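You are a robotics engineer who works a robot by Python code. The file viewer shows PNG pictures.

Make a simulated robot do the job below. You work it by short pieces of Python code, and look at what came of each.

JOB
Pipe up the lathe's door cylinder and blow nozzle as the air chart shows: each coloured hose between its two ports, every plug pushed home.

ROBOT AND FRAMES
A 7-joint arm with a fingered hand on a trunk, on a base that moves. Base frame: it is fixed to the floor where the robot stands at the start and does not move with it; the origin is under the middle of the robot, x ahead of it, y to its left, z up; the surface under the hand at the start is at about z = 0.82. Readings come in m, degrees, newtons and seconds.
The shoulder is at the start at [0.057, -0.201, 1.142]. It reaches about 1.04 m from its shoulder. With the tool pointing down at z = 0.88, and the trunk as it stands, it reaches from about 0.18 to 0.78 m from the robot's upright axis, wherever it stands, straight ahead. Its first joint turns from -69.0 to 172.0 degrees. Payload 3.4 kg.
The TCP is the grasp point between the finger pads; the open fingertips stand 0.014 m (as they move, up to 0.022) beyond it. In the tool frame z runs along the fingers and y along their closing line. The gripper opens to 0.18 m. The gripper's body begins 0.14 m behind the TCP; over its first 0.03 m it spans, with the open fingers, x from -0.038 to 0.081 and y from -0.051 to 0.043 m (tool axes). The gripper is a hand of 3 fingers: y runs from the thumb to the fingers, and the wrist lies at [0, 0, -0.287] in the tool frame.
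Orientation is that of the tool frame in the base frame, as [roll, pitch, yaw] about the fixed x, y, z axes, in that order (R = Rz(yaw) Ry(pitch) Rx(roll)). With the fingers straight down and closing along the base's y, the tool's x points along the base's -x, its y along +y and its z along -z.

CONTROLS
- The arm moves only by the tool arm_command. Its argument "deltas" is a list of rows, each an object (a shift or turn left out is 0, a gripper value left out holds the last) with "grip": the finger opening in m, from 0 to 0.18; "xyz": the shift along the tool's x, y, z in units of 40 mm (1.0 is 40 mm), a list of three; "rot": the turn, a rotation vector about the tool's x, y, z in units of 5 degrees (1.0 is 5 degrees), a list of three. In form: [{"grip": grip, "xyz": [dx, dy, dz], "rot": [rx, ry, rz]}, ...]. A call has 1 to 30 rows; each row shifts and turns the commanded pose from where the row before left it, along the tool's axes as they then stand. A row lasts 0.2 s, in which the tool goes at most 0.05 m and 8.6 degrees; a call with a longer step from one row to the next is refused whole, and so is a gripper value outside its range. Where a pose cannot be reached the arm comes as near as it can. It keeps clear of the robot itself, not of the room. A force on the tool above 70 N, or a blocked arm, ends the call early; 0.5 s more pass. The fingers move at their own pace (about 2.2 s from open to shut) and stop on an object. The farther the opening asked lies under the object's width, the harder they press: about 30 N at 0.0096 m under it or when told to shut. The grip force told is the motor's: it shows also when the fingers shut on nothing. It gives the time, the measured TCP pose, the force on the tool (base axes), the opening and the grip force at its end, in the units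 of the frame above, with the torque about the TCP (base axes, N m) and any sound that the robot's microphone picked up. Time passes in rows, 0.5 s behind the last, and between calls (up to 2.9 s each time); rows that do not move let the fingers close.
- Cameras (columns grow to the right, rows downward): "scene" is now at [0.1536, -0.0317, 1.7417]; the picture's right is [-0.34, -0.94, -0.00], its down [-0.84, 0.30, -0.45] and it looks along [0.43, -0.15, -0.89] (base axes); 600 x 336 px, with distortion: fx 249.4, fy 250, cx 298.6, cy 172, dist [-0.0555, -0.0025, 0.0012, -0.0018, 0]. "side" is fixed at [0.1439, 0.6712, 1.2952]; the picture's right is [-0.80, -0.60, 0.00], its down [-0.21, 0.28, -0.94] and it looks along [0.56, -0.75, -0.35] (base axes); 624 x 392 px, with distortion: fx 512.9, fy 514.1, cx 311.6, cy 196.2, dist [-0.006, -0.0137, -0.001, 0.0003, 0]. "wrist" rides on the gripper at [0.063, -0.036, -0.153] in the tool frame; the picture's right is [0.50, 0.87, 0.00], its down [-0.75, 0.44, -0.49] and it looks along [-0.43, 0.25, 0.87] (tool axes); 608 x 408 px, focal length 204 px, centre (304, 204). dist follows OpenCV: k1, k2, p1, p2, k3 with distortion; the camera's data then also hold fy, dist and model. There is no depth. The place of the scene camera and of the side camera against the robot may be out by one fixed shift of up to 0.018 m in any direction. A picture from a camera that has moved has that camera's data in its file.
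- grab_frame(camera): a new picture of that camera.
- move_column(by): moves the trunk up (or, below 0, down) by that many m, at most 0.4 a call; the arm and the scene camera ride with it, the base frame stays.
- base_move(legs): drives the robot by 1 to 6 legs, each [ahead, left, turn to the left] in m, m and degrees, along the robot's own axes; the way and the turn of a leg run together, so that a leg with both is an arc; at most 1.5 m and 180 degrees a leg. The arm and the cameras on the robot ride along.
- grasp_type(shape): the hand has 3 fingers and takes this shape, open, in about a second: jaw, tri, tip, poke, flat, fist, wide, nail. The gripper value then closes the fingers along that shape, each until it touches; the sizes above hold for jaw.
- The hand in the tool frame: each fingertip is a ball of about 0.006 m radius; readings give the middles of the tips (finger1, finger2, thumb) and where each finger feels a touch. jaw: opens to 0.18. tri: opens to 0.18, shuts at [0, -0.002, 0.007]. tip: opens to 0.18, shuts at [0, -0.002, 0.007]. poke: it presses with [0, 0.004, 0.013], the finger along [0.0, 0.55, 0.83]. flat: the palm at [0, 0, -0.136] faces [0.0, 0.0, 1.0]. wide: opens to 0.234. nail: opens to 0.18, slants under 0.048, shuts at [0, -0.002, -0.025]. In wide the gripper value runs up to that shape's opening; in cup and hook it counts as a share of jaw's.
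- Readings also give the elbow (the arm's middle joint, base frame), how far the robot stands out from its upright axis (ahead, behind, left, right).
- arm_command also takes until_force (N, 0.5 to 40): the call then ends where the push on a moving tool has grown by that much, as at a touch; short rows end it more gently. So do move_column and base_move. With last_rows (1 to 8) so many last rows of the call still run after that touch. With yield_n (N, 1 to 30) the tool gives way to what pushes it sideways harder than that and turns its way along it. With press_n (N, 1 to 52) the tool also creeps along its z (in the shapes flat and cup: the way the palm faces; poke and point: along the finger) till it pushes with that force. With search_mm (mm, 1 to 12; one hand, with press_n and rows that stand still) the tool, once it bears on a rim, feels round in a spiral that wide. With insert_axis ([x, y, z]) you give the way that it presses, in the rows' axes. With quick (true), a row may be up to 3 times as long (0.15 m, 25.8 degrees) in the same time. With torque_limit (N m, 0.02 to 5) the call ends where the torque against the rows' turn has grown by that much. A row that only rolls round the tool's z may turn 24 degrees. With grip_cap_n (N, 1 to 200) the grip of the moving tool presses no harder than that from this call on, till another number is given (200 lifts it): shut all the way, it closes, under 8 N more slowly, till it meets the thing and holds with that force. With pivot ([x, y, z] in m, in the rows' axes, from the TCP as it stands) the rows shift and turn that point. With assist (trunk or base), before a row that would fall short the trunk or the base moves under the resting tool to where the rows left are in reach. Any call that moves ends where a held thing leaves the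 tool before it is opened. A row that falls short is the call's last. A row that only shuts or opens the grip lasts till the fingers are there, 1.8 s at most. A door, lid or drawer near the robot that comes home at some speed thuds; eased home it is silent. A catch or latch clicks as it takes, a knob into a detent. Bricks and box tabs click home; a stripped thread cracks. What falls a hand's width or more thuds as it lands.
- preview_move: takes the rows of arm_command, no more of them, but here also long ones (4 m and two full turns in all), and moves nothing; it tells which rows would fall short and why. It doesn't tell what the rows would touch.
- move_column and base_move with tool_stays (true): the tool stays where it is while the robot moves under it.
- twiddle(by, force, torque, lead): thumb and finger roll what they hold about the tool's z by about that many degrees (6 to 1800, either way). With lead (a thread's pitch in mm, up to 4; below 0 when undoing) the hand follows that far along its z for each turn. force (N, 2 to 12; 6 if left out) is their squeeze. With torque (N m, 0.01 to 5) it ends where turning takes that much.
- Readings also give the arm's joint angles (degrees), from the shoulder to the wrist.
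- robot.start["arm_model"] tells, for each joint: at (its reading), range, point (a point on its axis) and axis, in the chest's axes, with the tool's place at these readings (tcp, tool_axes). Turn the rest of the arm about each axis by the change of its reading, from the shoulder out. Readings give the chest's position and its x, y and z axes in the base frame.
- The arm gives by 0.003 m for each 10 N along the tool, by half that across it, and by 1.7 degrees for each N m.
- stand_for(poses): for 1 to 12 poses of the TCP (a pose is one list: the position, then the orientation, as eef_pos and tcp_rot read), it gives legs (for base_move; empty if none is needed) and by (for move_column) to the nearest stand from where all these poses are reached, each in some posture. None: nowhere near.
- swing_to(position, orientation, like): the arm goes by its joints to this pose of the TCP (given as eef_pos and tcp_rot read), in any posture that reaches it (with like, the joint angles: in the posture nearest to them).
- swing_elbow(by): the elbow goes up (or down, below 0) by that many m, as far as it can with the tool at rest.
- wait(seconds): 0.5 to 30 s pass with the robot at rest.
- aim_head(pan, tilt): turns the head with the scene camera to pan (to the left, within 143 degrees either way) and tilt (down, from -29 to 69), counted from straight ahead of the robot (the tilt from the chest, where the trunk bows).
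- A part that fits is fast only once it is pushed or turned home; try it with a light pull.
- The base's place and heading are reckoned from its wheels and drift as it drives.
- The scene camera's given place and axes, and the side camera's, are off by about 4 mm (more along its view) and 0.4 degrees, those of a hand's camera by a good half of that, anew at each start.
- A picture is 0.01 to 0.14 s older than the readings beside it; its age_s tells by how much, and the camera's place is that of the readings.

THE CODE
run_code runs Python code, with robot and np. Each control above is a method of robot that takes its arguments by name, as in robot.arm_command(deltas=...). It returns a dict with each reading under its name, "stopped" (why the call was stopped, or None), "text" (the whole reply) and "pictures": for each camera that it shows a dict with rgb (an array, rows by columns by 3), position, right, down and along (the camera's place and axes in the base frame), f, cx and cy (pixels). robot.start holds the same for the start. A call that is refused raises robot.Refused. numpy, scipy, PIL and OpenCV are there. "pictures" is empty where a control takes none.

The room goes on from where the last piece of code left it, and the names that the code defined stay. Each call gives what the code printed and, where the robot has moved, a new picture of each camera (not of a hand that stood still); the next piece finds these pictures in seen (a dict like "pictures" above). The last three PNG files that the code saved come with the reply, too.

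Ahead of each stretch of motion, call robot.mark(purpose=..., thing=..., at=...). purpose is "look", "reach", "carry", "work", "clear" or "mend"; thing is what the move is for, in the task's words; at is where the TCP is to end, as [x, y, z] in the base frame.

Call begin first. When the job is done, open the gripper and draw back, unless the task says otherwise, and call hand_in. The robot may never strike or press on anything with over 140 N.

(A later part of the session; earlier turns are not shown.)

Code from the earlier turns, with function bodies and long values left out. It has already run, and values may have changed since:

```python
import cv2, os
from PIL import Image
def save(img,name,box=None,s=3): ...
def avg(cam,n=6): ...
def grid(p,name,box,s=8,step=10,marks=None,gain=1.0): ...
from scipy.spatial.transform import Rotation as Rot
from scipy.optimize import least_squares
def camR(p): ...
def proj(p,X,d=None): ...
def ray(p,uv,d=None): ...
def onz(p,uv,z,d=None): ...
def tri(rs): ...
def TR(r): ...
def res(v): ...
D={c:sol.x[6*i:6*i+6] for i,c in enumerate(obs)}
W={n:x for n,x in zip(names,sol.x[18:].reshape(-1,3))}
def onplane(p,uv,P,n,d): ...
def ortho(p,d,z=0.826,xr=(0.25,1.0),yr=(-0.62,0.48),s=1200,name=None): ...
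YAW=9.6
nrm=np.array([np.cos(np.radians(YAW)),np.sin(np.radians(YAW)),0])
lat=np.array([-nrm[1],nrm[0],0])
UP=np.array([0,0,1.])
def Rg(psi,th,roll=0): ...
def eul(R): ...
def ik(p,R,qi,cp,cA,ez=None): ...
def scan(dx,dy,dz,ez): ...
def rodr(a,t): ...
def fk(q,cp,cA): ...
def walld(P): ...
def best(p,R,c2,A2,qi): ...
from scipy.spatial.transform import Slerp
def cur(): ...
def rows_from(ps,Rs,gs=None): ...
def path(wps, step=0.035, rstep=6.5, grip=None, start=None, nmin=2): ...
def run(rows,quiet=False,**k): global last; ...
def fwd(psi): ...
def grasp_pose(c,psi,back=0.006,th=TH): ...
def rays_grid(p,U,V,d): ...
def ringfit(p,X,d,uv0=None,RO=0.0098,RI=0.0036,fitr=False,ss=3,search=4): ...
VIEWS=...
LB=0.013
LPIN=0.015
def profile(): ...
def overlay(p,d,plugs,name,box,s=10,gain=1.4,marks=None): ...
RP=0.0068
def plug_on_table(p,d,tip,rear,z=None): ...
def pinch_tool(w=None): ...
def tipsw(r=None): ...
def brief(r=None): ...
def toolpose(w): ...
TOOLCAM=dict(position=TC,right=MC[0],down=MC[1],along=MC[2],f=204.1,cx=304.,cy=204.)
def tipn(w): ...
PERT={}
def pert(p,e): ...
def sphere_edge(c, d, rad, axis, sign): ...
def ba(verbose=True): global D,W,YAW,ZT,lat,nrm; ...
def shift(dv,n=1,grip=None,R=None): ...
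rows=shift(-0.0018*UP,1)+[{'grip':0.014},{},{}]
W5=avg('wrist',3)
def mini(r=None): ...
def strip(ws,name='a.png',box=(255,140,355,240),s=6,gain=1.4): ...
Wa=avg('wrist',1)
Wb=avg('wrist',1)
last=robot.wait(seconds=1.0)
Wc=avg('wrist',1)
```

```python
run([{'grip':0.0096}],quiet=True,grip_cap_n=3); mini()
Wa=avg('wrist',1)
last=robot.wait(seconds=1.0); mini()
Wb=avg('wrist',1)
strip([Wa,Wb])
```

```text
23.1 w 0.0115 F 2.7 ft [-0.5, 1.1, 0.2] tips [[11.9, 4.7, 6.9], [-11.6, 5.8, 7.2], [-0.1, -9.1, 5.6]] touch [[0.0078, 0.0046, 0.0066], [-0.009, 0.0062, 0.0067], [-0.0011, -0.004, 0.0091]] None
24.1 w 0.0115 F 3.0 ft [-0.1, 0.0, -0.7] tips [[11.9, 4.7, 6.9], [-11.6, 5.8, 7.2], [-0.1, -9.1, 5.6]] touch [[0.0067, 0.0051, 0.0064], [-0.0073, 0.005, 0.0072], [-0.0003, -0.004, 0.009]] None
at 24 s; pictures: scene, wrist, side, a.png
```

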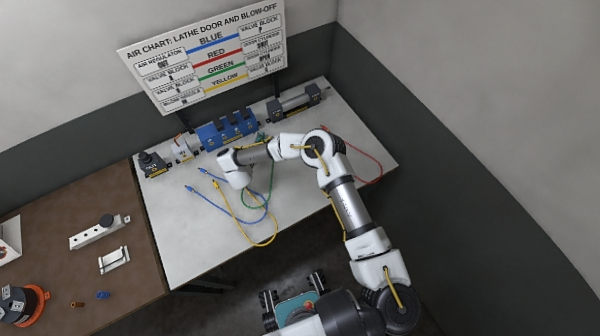

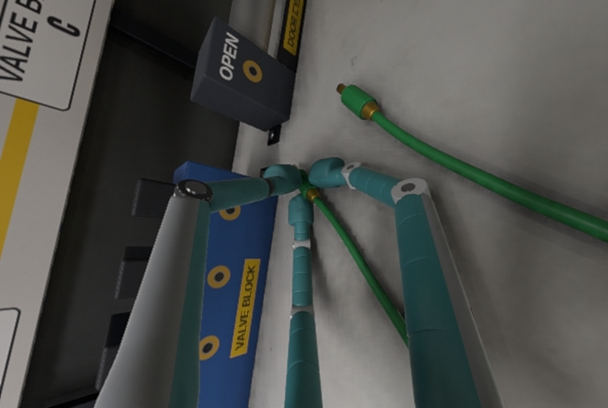

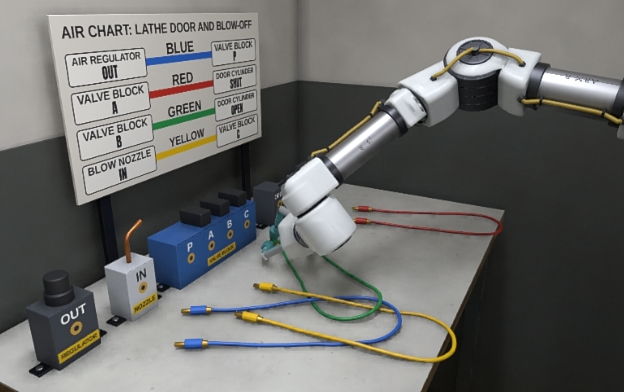

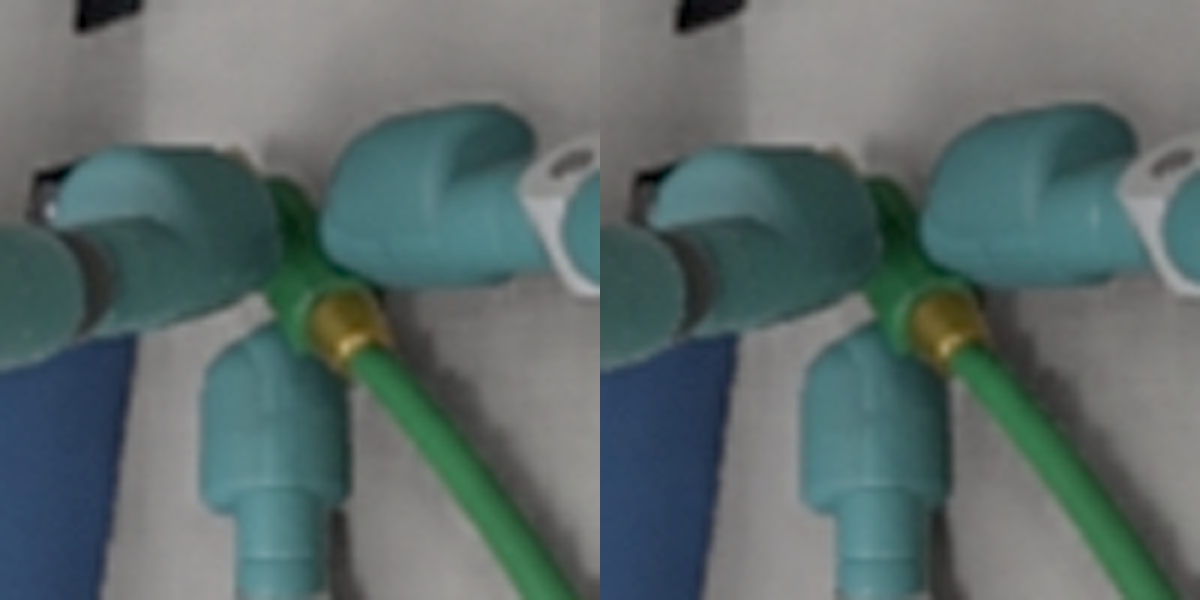

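```python
def tool_now(n=1):
    w=avg('wrist',n); p,R=toolpose(w); p2,R2=cur()
    return (p+p2)/2,Slerp([0,1],Rot.from_matrix([R,R2]))(0.5).as_matrix(),w
robot.mark(purpose='carry',thing='green hose, plug for valve block B',at=[0.79,0.004,0.878])
p,R,_=tool_now(); print(p)
tgt=p+np.array([-0.008,0.012,0.04])
r=run(path([(p+[0,0,0.012],R),(tgt,Rg(-22,62))],step=0.012,rstep=3,start=(p,R)),quiet=True); mini()
Wa=avg('wrist',3); Sa=avg('side',3)
grid(Wa,'a.png',(250,140,360,240),s=10,gain=1.4); grid(Sa,'b.png',(220,180,310,270),s=10,gain=1.2)
```

```text
[ 0.7905 -0.0801  0.8352]
25.6 w 0.0114 F 3.4 ft [0.2, -0.1, -1.1] tips [[11.9, 4.7, 6.9], [-11.6, 5.8, 7.2], [0.1, -7.6, 5.8]] touch [[0.0068, 0.0047, 0.0075], [-0.0066, 0.0051, 0.0066], [0.0, -0.0028, 0.0084]] None
at 26 s; pictures: scene, wrist, side, a.png, b.png
```

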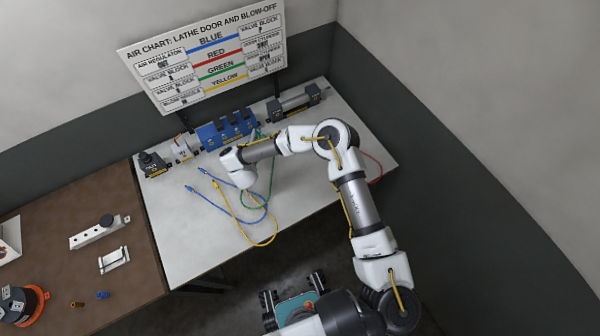

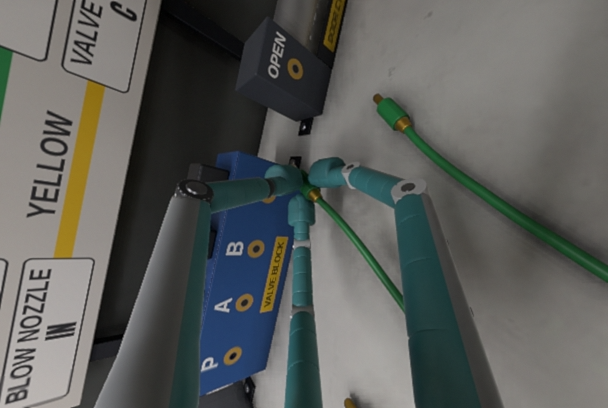

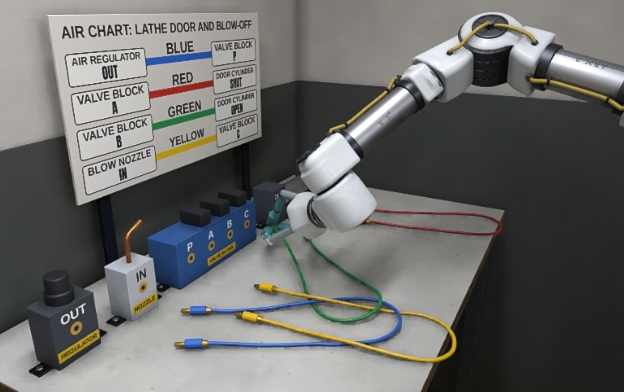

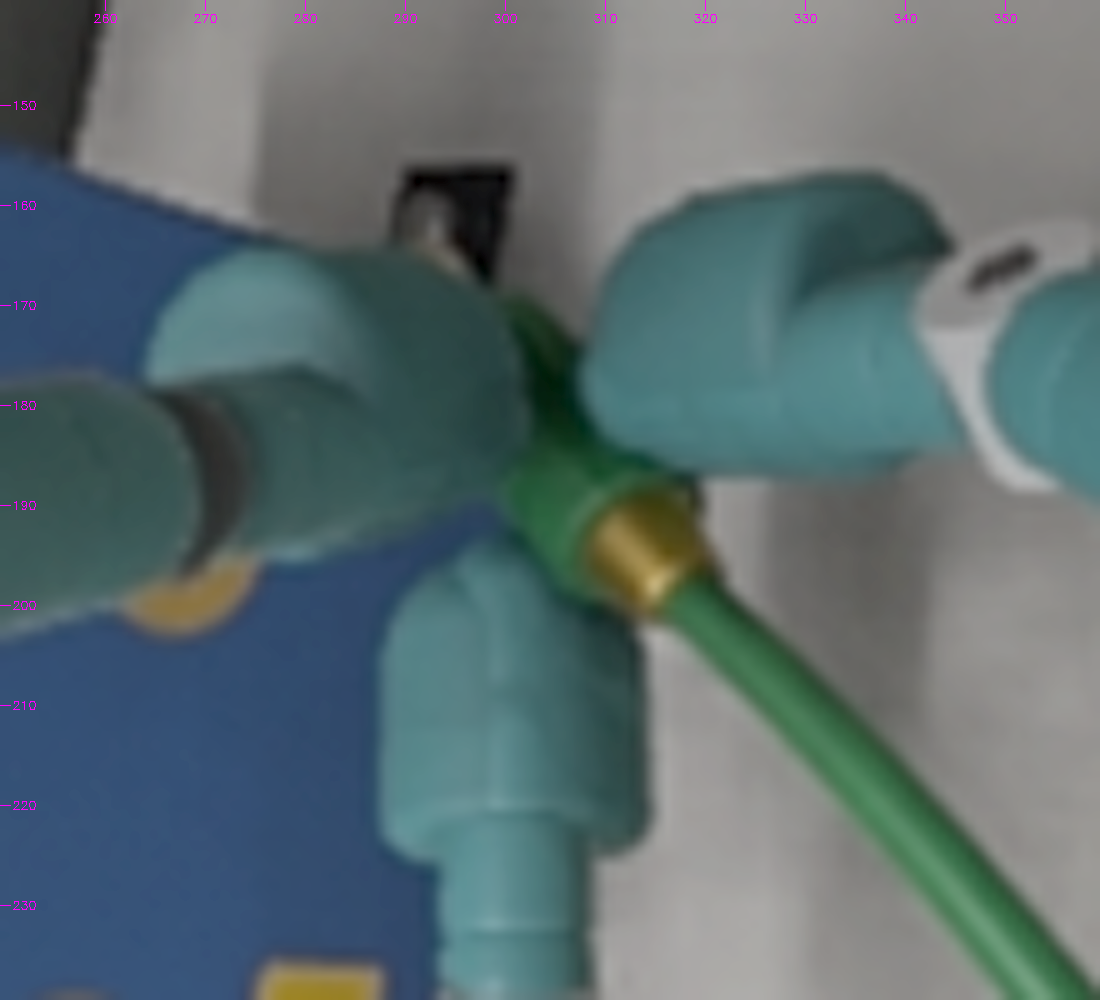

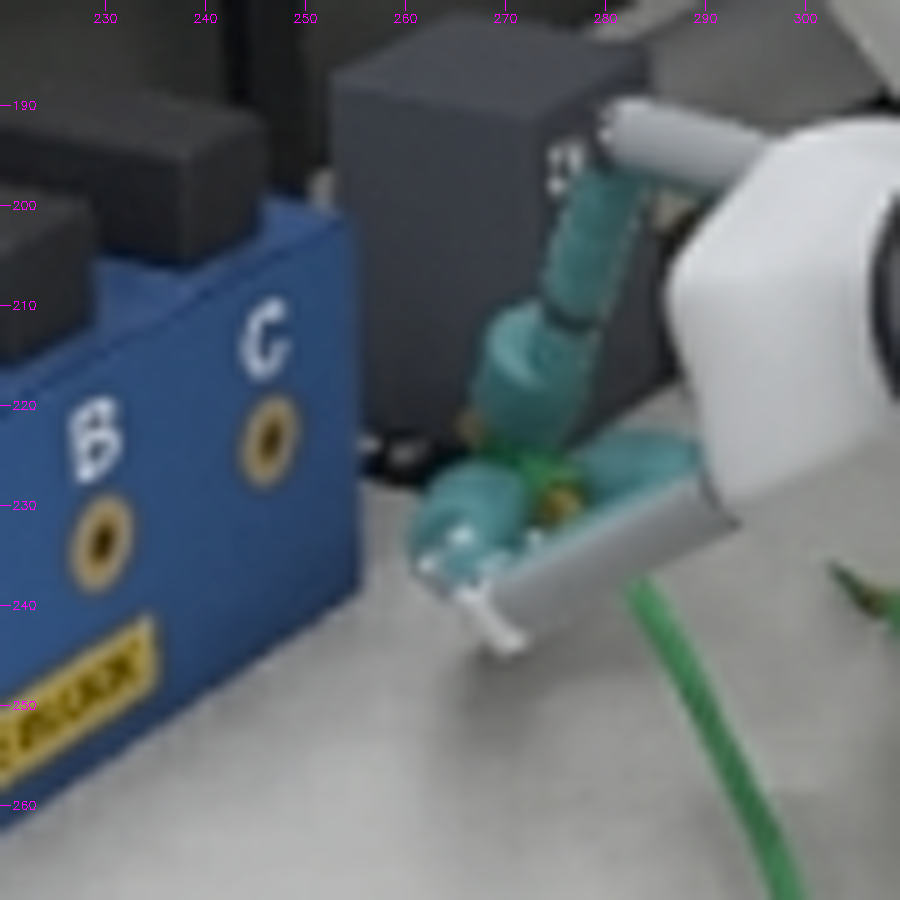

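```python
def ax_tool(phi,yaw=0): 
    a=np.array([np.sin(np.radians(yaw)),-np.sin(np.radians(phi)),np.cos(np.radians(phi))]); return a/np.linalg.norm(a)
pin=np.array([0,0.005,0.007]); a_t=ax_tool(28); c_t=pin+0.0055*a_t
overlay(dict(TOOLCAM,rgb=Wa['rgb']),D['wrist'],[(c_t,a_t)],'a.png',(270,150,340,220),s=12)
tip_t=c_t+0.028*a_t
RI_=Rg(YAW,62)
tgt=W['B']-0.011*nrm-RI_@tip_t
p,R,_=tool_now()
mid=(p+tgt)/2-0.008*nrm; Rm=Slerp([0,1],Rot.from_matrix([R,RI_]))(0.5).as_matrix()
r=run(path([(mid,Rm),(tgt,RI_)],step=0.02,rstep=5,start=(p,R)),quiet=True); mini()
Wa=avg('wrist',3); Sa=avg('side',4); p,R,_=tool_now(); print(p-tgt,eul(R)-eul(RI_))
overlay(dict(TOOLCAM,rgb=Wa['rgb']),D['wrist'],[(c_t,a_t)],'b.png',(260,130,340,220),s=12); overlay(Sa,D['side'],[(p+R@c_t,R@a_t)],'c.png',(210,205,280,265),s=16,gain=1.2)
```

```text
27.8 w 0.0114 F 2.8 ft [0.4, 0.5, 1.1] tips [[12.9, 4.0, 7.1], [-11.6, 5.8, 7.2], [0.1, -7.6, 5.8]] touch [[0.0078, 0.0055, 0.0078], [-0.0068, 0.0051, 0.0066], [-0.0004, -0.0033, 0.0106]] None
[-0.0006 -0.0004  0.0009] [-0.0249  0.1233 -0.2868]
at 28 s; pictures: scene, wrist, side, a.png, b.png, c.png
```

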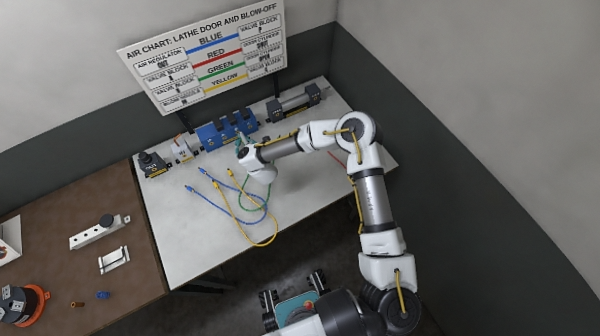

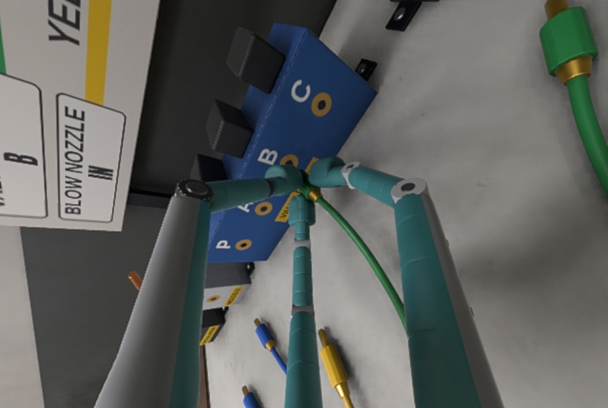

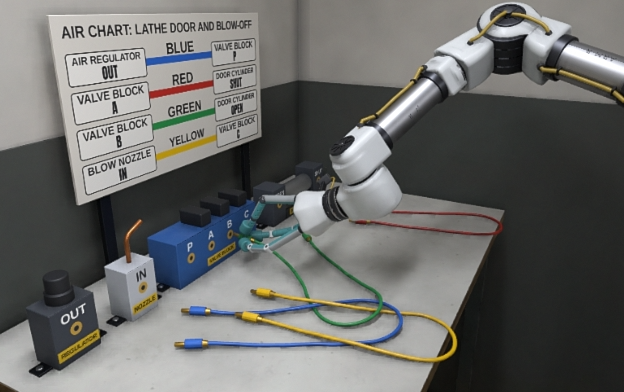

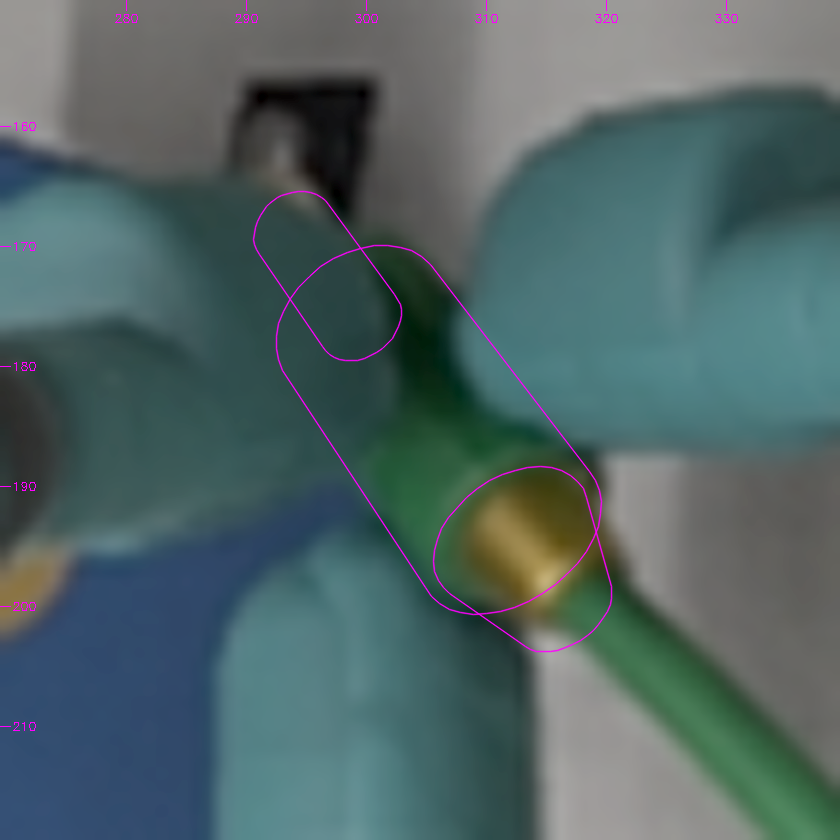

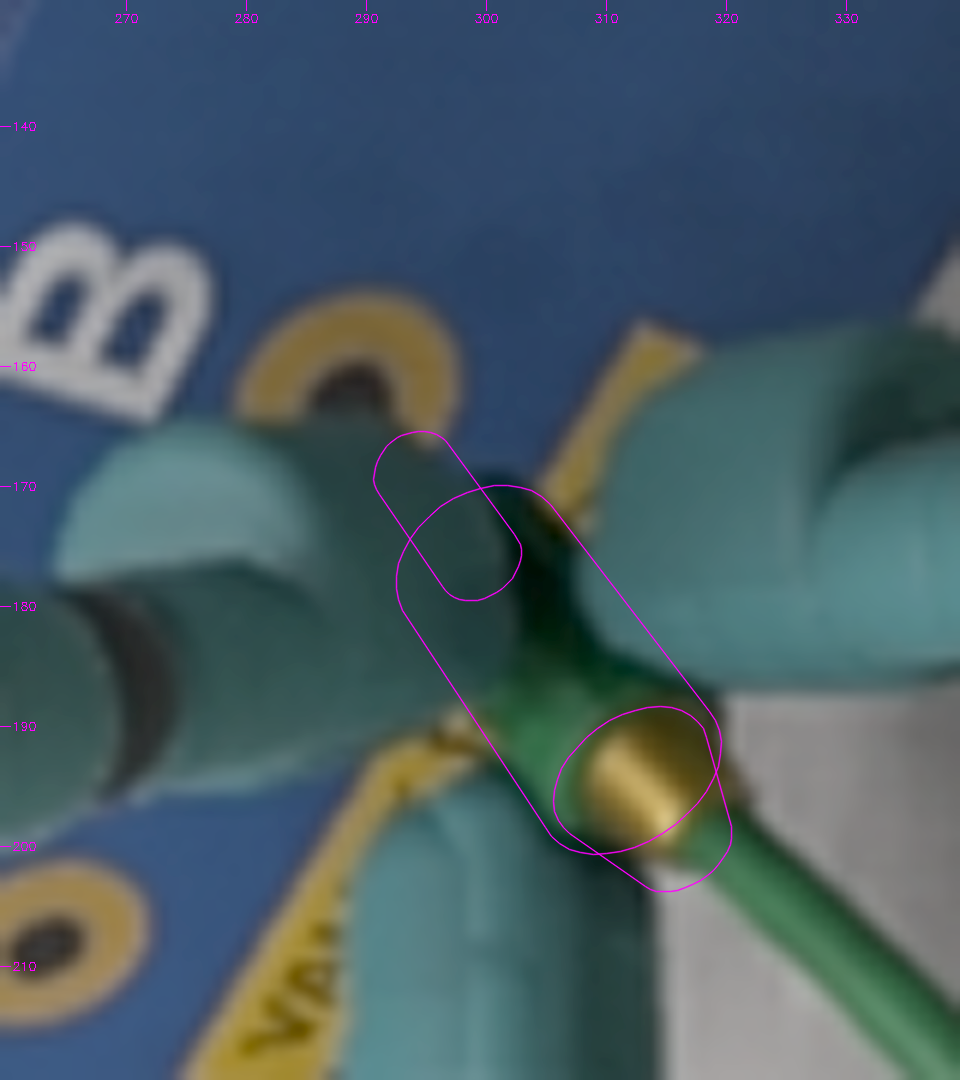

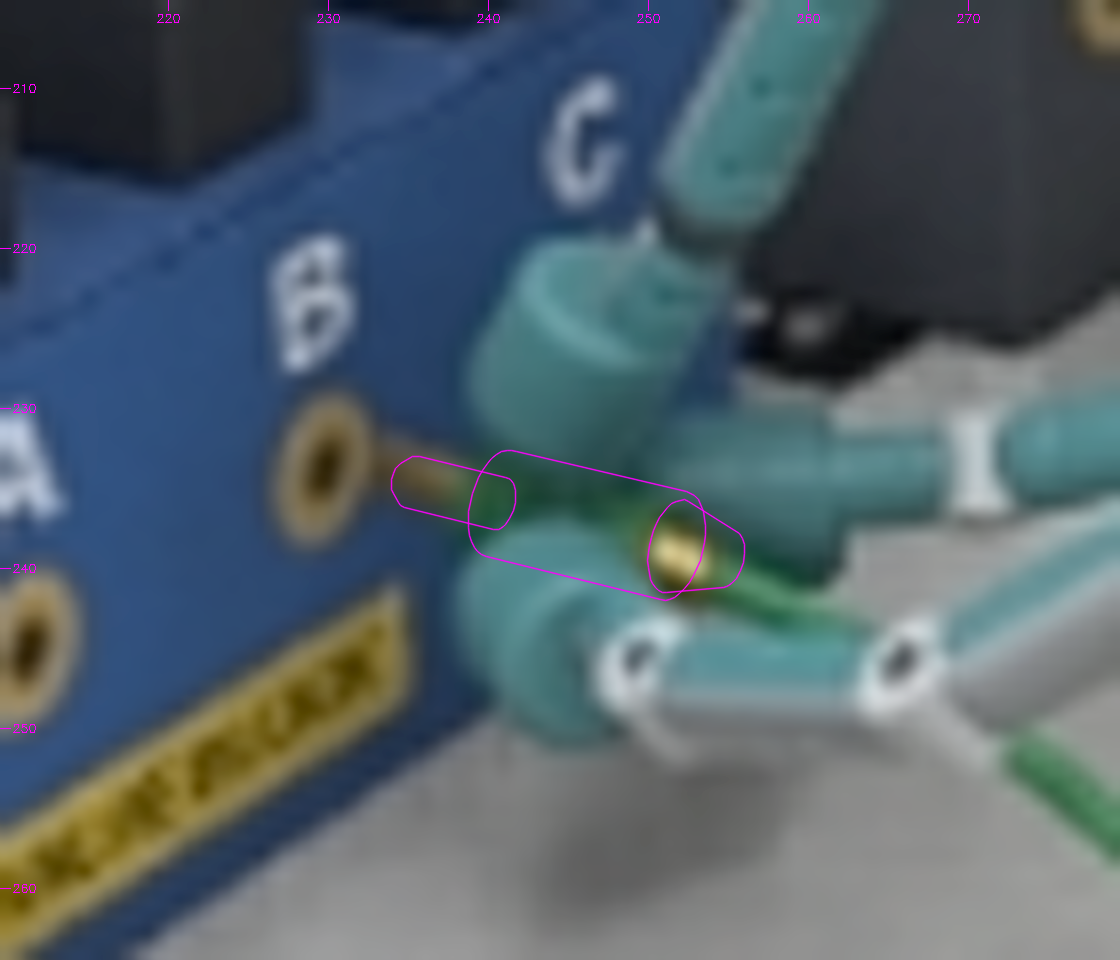

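```python
def addview(name,w,ns,search=4):
    VIEWS[name]=dict(p=w,cam='wrist',o={})
    for n in ns:
        uv,t,e=ringfit(w,W[n],D['wrist'],RI=0.0039,search=search); VIEWS[name]['o'][n]=uv; print(n,uv.round(2),t.round(2),round(e,1))
addview('w6',Wa,['P','A','C'])
print(ringfit(Wa,W['B'],D['wrist'],RI=0.0039,search=0), proj(Wa,W['B'],D['wrist']))
grid(Sa,'a.png',(222,222,262,250),s=30,step=2,gain=1.5)
grid(Wa,'b.png',(280,152,330,212),s=20,step=5,gain=2.0)
```

```text
P [243.18 244.49] [1.54 1.43] 6.2
A [263.32 208.39] [1.71 1.04] 4.9
C [321.19 104.53] [1.55 0.32] 4.9
(array([288.5668, 163.0201]), array([1.6091, 0.7103]), np.float64(18.078724987651178)) [[289.9103 161.8428]]
at 28 s; pictures: a.png, b.png
```

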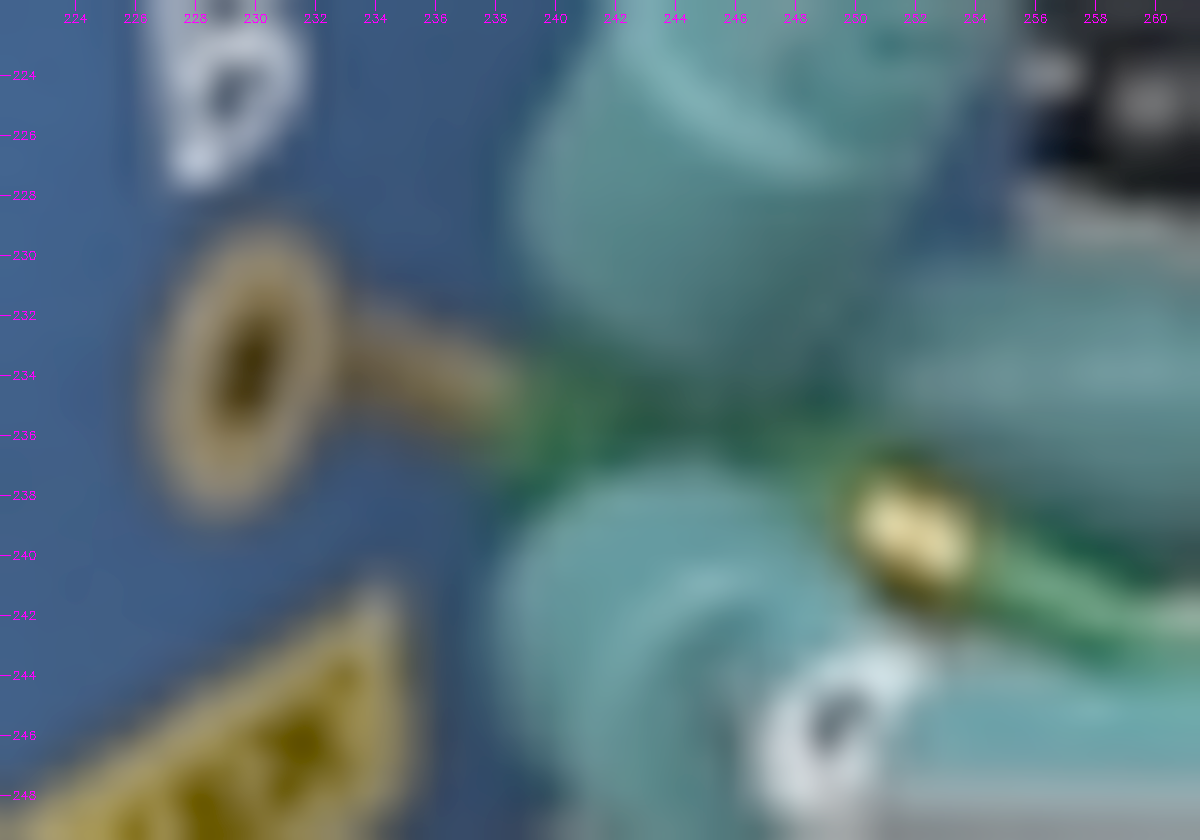

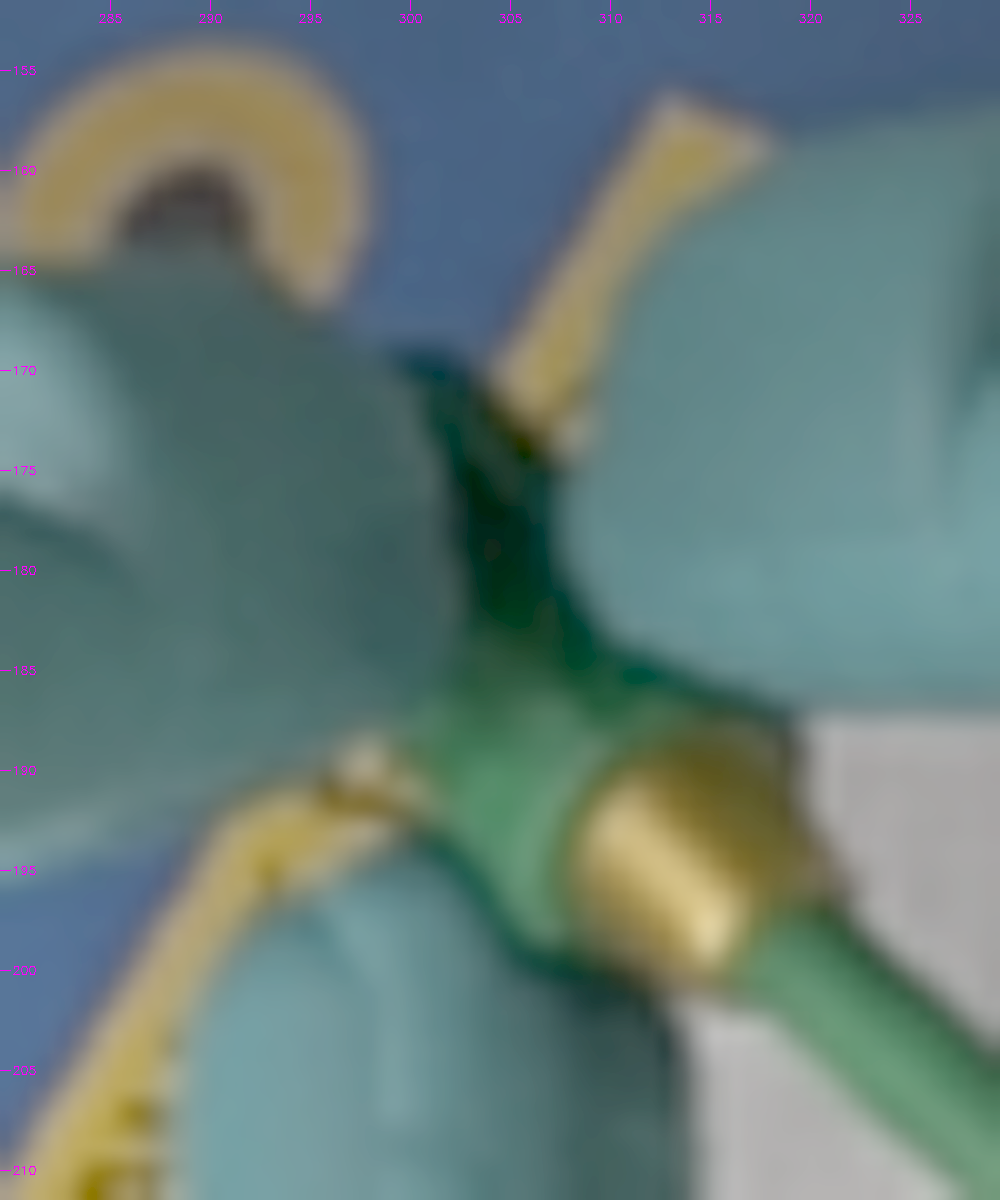

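```python
ba(False); print(D,YAW,W['B'],PERT['w6'])
def hull_dist(p,d,c,a,uv,rings):
    u=np.cross(a,UP);u/=np.linalg.norm(u);w=np.cross(a,u); t=np.linspace(0,2*np.pi,90)
    P_=np.concatenate([proj(p,c+a*q+r*(np.outer(np.cos(t),u)+np.outer(np.sin(t),w)),d) for q,r in rings])
    ang=np.linspace(0,2*np.pi,180); N=np.stack([np.cos(ang),np.sin(ang)],1)
    return (N@np.array(uv)-(P_@N.T).max(0)).max()
def fitplug(port,wv,sd,marks,pinch=None,x0=None,draw=True,rp=None):
    # returns the pin tip (along, left, up in mm from the port) and the yaw, pitch of the plug
    rp=rp or RP
    def pose(x):
        tip=W[port]+(x[0]*nrm+x[1]*lat+x[2]*UP)/1000
        a=np.cos(np.radians(x[4]))*fwd(YAW+x[3])+np.sin(np.radians(x[4]))*UP
        return tip-(LB+LPIN)*a,a
    def f(x):
        c,a=pose(x); out=[x[3]/15,x[4]/15]
        for m in marks:
            p,d=(wv,D['wrist']) if m[0]=='w' else (sd,D['side'])
            if m[1]=='pt': out+=list((proj(p,c+a*m[3]/1000,d)[0]-m[2])/m[4])
            elif m[1]=='line':
                A,B=proj(p,[c,c+a*0.02],d); e=(B-A)/np.linalg.norm(B-A); q=np.array(m[2])-A; out.append((e[0]*q[1]-e[1]*q[0])/m[3])
            elif m[1]=='body': out.append(hull_dist(p,d,c,a,m[2],[(LB,rp-0.0008),(LB-0.001,rp),(-LB+0.001,rp),(-LB,rp-0.0008)])/m[3])
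            elif m[1]=='pin': out.append(hull_dist(p,d,c,a,m[2],[(LB+LPIN,0.002),(LB+LPIN-0.0015,0.0031),(LB,0.0031)])/m[3])
        if pinch is not None:
            q=pinch-c; out+=list((q-(q@a)*a)/0.0007)
        return np.array(out)
    s=least_squares(f,x0 if x0 is not None else [-10,0,0,0,0.],diff_step=None); c,a=pose(s.x)
    cov=np.linalg.inv(s.jac.T@s.jac)
    print('tip along,left,up [mm], yaw,pitch',s.x.round(1),'+-',np.sqrt(np.diag(cov)).round(1),'res',s.fun.round(1))
    if pinch is not None: print('pinch along plug',round((pinch-c)@a*1000,1))
    if draw:
        u=proj(wv,c,D['wrist'])[0]; overlay(wv,D['wrist'],[(c,a)],'a.png',(u[0]-35,u[1]-40,u[0]+30,u[1]+30),s=12,gain=1.7)
        u=proj(sd,c,D['side'])[0]; overlay(sd,D['side'],[(c,a)],'b.png',(u[0]-26,u[1]-16,u[0]+20,u[1]+16),s=20,gain=1.4)
    return s.x,c,a
wv=pert(Wa,PERT['w6']); tp,tR=toolpose(wv)
marks=[('s','line',(235.5,234.1),0.3),('s','pt',(239.5,235.4),13,0.8),('s','pt',(253.8,240.3),-20.5,0.7),
('w','pt',(318.0,198.6),-20.5,0.7),('w','pt',(313.0,193.7),-13,0.7)]+[('w','body',uv,0.5) for uv in [(300.5,168.8),(304.3,171.3),(300.5,193),(305,198.5),(319.7,189)]]
x,c,a=fitplug('B',wv,Sa,marks,pinch=tp+tR@np.array([0.0004,0.005,0.007]))
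```

```text
{'side': array([ 0.0049, -0.0019, -0.0049,  0.0028,  0.0046, -0.0088]), 'scene': array([-0.0015,  0.0083, -0.0104, -0.0013, -0.0014, -0.0008]), 'wrist': array([ 0.0005, -0.0012,  0.0055, -0.0028,  0.0013, -0.0004])} 9.50839875435935 [0.8349 0.0116 0.87  ] [ 0.0003 -0.0007 -0.0004 -0.0024 -0.0001  0.0003]
tip along,left,up [mm], yaw,pitch [-10.1  -1.4   2.5  -0.2   4.7] +- [0.5 0.6 0.7 1.  1.3] res [-0.   0.3 -0.8  1.1  0.1  0.8 -0.2 -1.4  1.  -0.8 -0.3  1.8 -0.4  1.9  1.5  1.6  0.  -0.5  0.9]
pinch along plug -6.9
at 28 s; pictures: a.png, b.png
```

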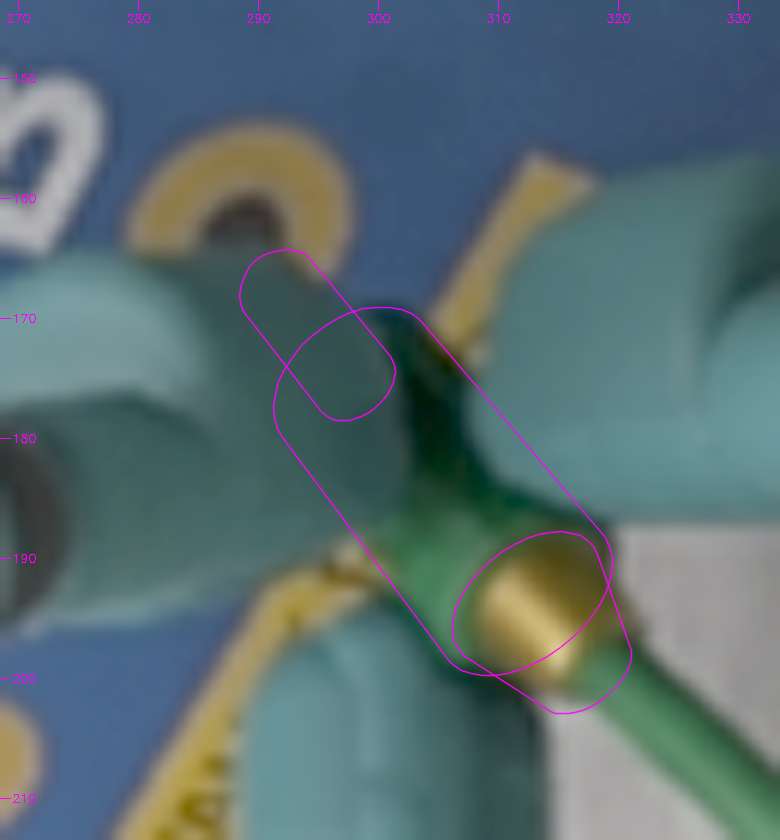

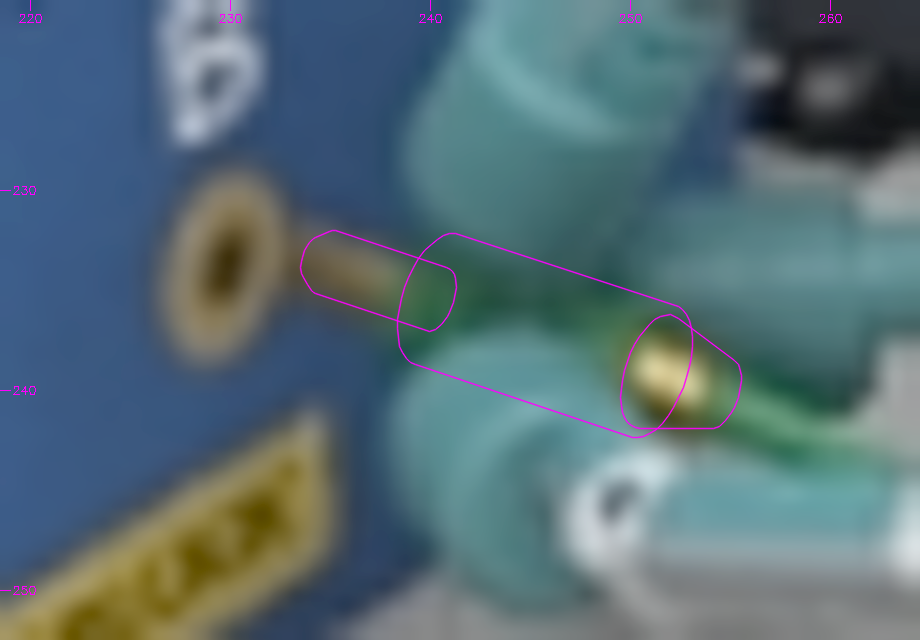

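```python
def align_rows(x,c,a,tp,tR,port,adv_to,frac=0.85,n=3):
    tip=c+(LB+LPIN)*a
    rv=np.cross(a,nrm); rv=rv/np.linalg.norm(rv)*np.arcsin(np.linalg.norm(rv))*frac
    Q=Rot.from_rotvec(rv).as_matrix(); R2=Q@tR
    p2=W[port]+adv_to*nrm+Q@(tp-tip)
    return path([(p2,R2)],step=0.004,rstep=2.5,start=(tp,tR),nmin=n),p2,R2
robot.mark(purpose='work',thing='green hose, plug into valve block B',at=[0.815,0.008,0.877])
rows,p2,R2=align_rows(x,c,a,tp,tR,'B',-0.006)
r=run(rows+[{}]+shift(0.016*nrm,8,R=R2),until_force=2.5); 
Wa=avg('wrist',3); Sa=avg('side',4); p,R,_=tool_now(); d=p-p2; print('moved',d@nrm,d@lat,d[2])
grid(Sa,'a.png',(215,218,262,252),s=24,step=2,gain=1.5)
grid(Wa,'b.png',(275,150,330,212),s=16,step=5,gain=2.0)
```

```text
clock: 30.4
eef_pos: [0.8005, 0.0054, 0.8768]
tcp_rot: [-121.6, 0.1, -80.3]
ft_force: [0.6, 0.4, 0.3]
torque: [-0.02, 0.0, 0.05]
width: 0.0115
finger_force: 2.6
fingertips: [[0.0129, 0.004, 0.0071], [-0.0116, 0.0058, 0.0072], [0.0001, -0.0076, 0.0058]]
touch: [[0.0065, 0.0051, 0.0078], [-0.0077, 0.0065, 0.0065], -]
joint angles: [115.2, 16.2, -125.8, 90.6, -142.9, 46.1, 101.6]
elbow: [0.4194, -0.2828, 1.2496]
stopped in row 11: the force on the tool changed by as much as was asked; the commanded pose now lies on the row's line, as far along as the tool got
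moved 0.00920201214444886 -0.0003329117803308177 -0.0002423672445014402
at 30 s; pictures: scene, wrist, side, a.png, b.png
```

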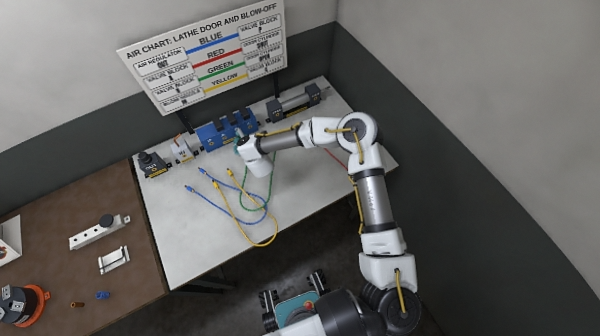

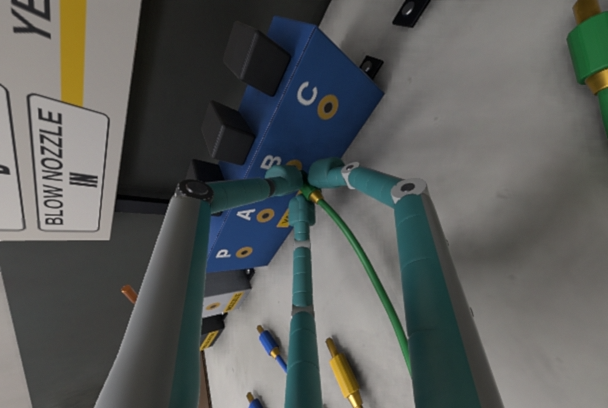

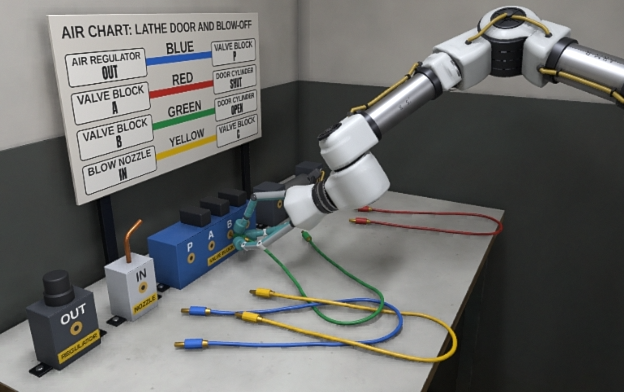

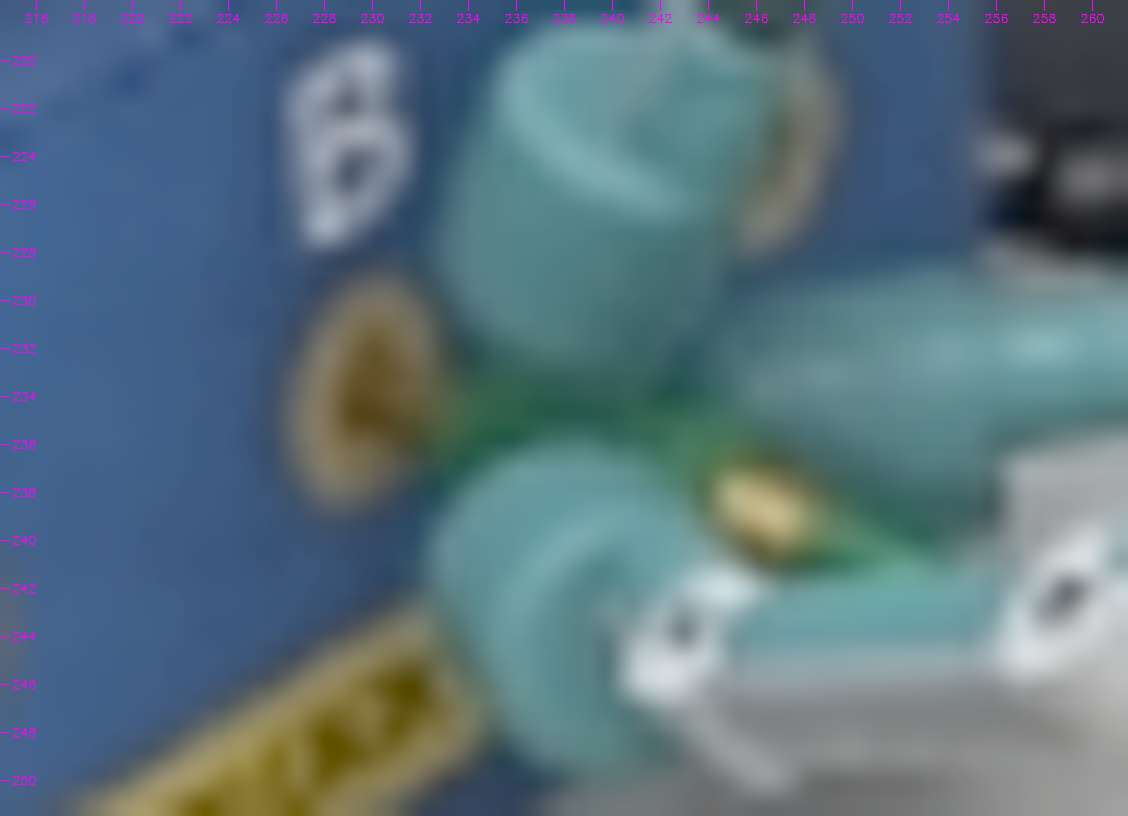

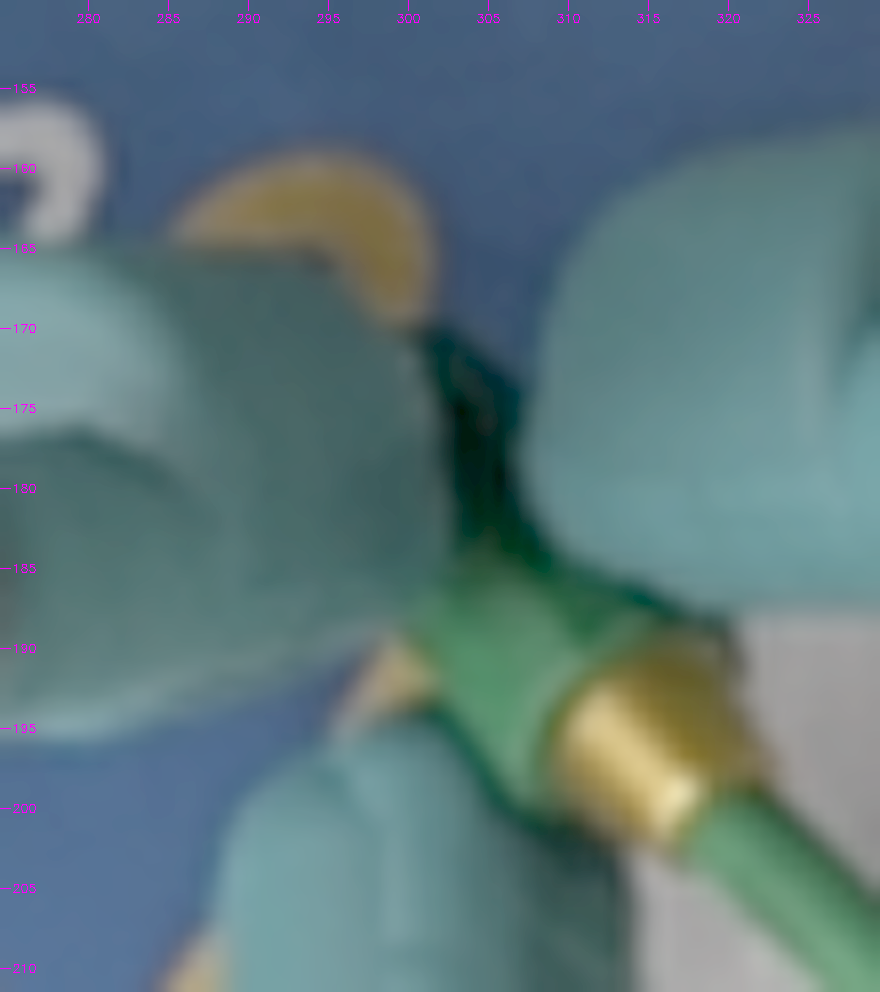

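```python
def localize(w,ns,search=4,verbose=True):
    o={}
    for n in ns:
        uv,t,e=ringfit(w,W[n],D['wrist'],RI=0.0039,search=search); o[n]=uv
        if verbose: print(n,t.round(1),round(e,1),end='; ')
    def f(e):
        return np.r_[e[:3]/0.0007,e[3:]/0.0015,((proj(pert(w,e),[W[n] for n in o],D['wrist'])-np.array(list(o.values())))/0.15).ravel()]
    s=least_squares(f,np.zeros(6),x_scale=1e-3,loss='soft_l1',f_scale=2)
    if verbose: print('pert',s.x,'res',np.abs(s.fun[6:]).max().round(1))
    return pert(w,s.x)
wv=localize(Wa,['P','A','C']); tp,tR=toolpose(wv); d=tp-p2; print(d@nrm,d@lat,d[2])
marks=[('s','pt',(246.3,238.9),-16.3,0.5),('s','pt',(248.3,239.8),-20.5,0.7),
('w','pt',(319.3,200.8),-20.5,0.7),('w','pt',(314.2,195.3),-13,0.7)]+[('w','body',uv,0.5) for uv in [(301.5,169.7),(306.5,174),(301,194),(306.5,200.3),(320.8,190)]]
x,c,a=fitplug('B',wv,Sa,marks,pinch=tp+tR@np.array([0.0004,0.005,0.007]),rp=0.007)
```

```text
P [0.3 1.4] 5.4; A [0.3 1.4] 5.3; C [0.1 1.3] 5.1; pert [ 0.0001 -0.     -0.0013 -0.0007  0.0005 -0.0002] res 0.2
0.009236300911377487 -0.0003701176422143289 -0.0005243556227899626
tip along,left,up [mm], yaw,pitch [ 1.2 -1.7  4.6 -2.5  9.1] +- [0.5 0.8 1.8 1.3 2.7] res [-0.2  0.6  1.8  0.6  0.9  0.2 -0.4  1.  -0.7 -0.1  0.1 -0.2  1.2  0.7  1.6  0.  -0.7  0.5]
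pinch along plug -5.2
at 30 s; pictures: a.png, b.png
```

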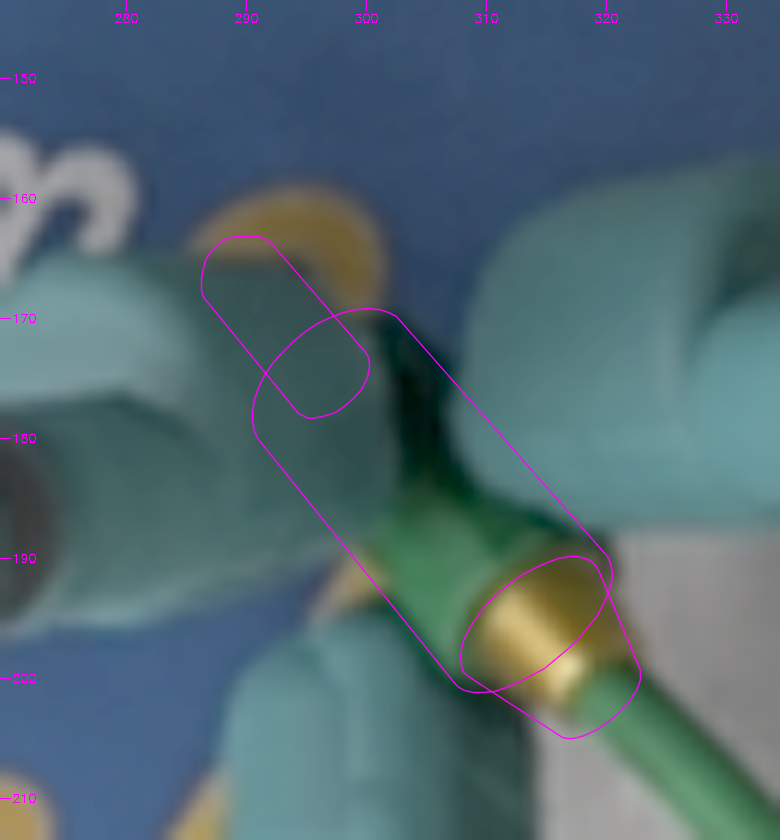

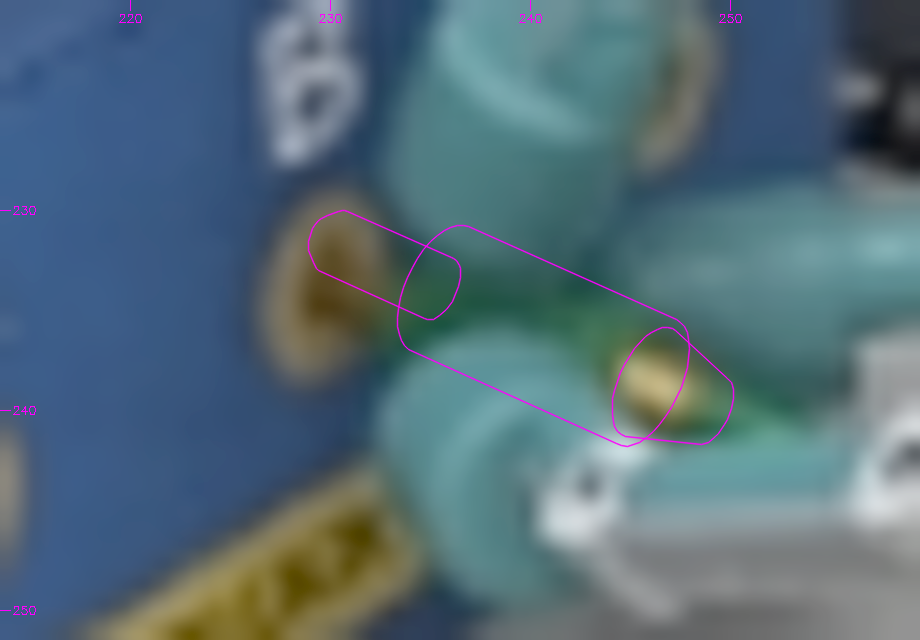

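```python
def look(port,nb,n=3,s_box=(-14,-15,32,18)):
    global Wa,Sa,wv,tp,tR
    Wa=avg('wrist',n); Sa=avg('side',n+1)
    wv=localize(Wa,nb) if nb else Wa
    tp,tR=toolpose(wv); d=tp-W[port]; print('\nTCP from port (along,left,up mm)',(np.array([d@nrm,d@lat,d[2]])*1000).round(1))
    u=proj(Sa,W[port],D['side'])[0]; k=np.linalg.norm(W[port]-Sa['position'])
    sc=1.05/k; b=np.array(s_box)*sc
    grid(Sa,'a.png',(u[0]+b[0],u[1]+b[1],u[0]+b[2],u[1]+b[3]),s=int(22/sc),step=2 if sc<1.15 else 4,gain=1.5)
    grid(Wa,'b.png',(275,150,330,212),s=16,step=5,gain=2.0)
d=tp-W['B']; print('before',(np.array([d@nrm,d@lat,d[2]])*1000).round(1))
r=run(shift(0.009*nrm,8),until_force=4.0)
look('B',['P','A','C'])
```

```text
before [-35.   -0.3   7.6]
clock: 32.0
eef_pos: [0.8036, 0.0063, 0.8784]
tcp_rot: [-121.6, 0.0, -80.4]
ft_force: [-0.1, 0.0, -0.5]
torque: [0.01, 0.0, 0.03]
width: 0.0116
finger_force: 3.1
fingertips: [[0.0112, 0.0049, 0.0072], [-0.0116, 0.0058, 0.0072], [0.0001, -0.0076, 0.0058]]
touch: [[0.0068, 0.0052, 0.0079], [-0.0071, 0.0057, 0.0077], -]
joint angles: [115.0, 16.1, -125.6, 90.0, -142.6, 45.9, 101.0]
elbow: [0.4205, -0.2814, 1.2473]
stopped in row 6: the held thing left the tool; the commanded pose is now the measured one
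P [-1.4  2.9] 6.5; A [-0.7  2.8] 5.8; C [0.6 2.4] 5.5; pert [-0.0011 -0.0007 -0.0012 -0.0017  0.0009  0.0008] res 0.3

TCP from port (along,left,up mm) [-32.4   0.1   8. ]
at 32 s; pictures: scene, wrist, side, a.png, b.png
```

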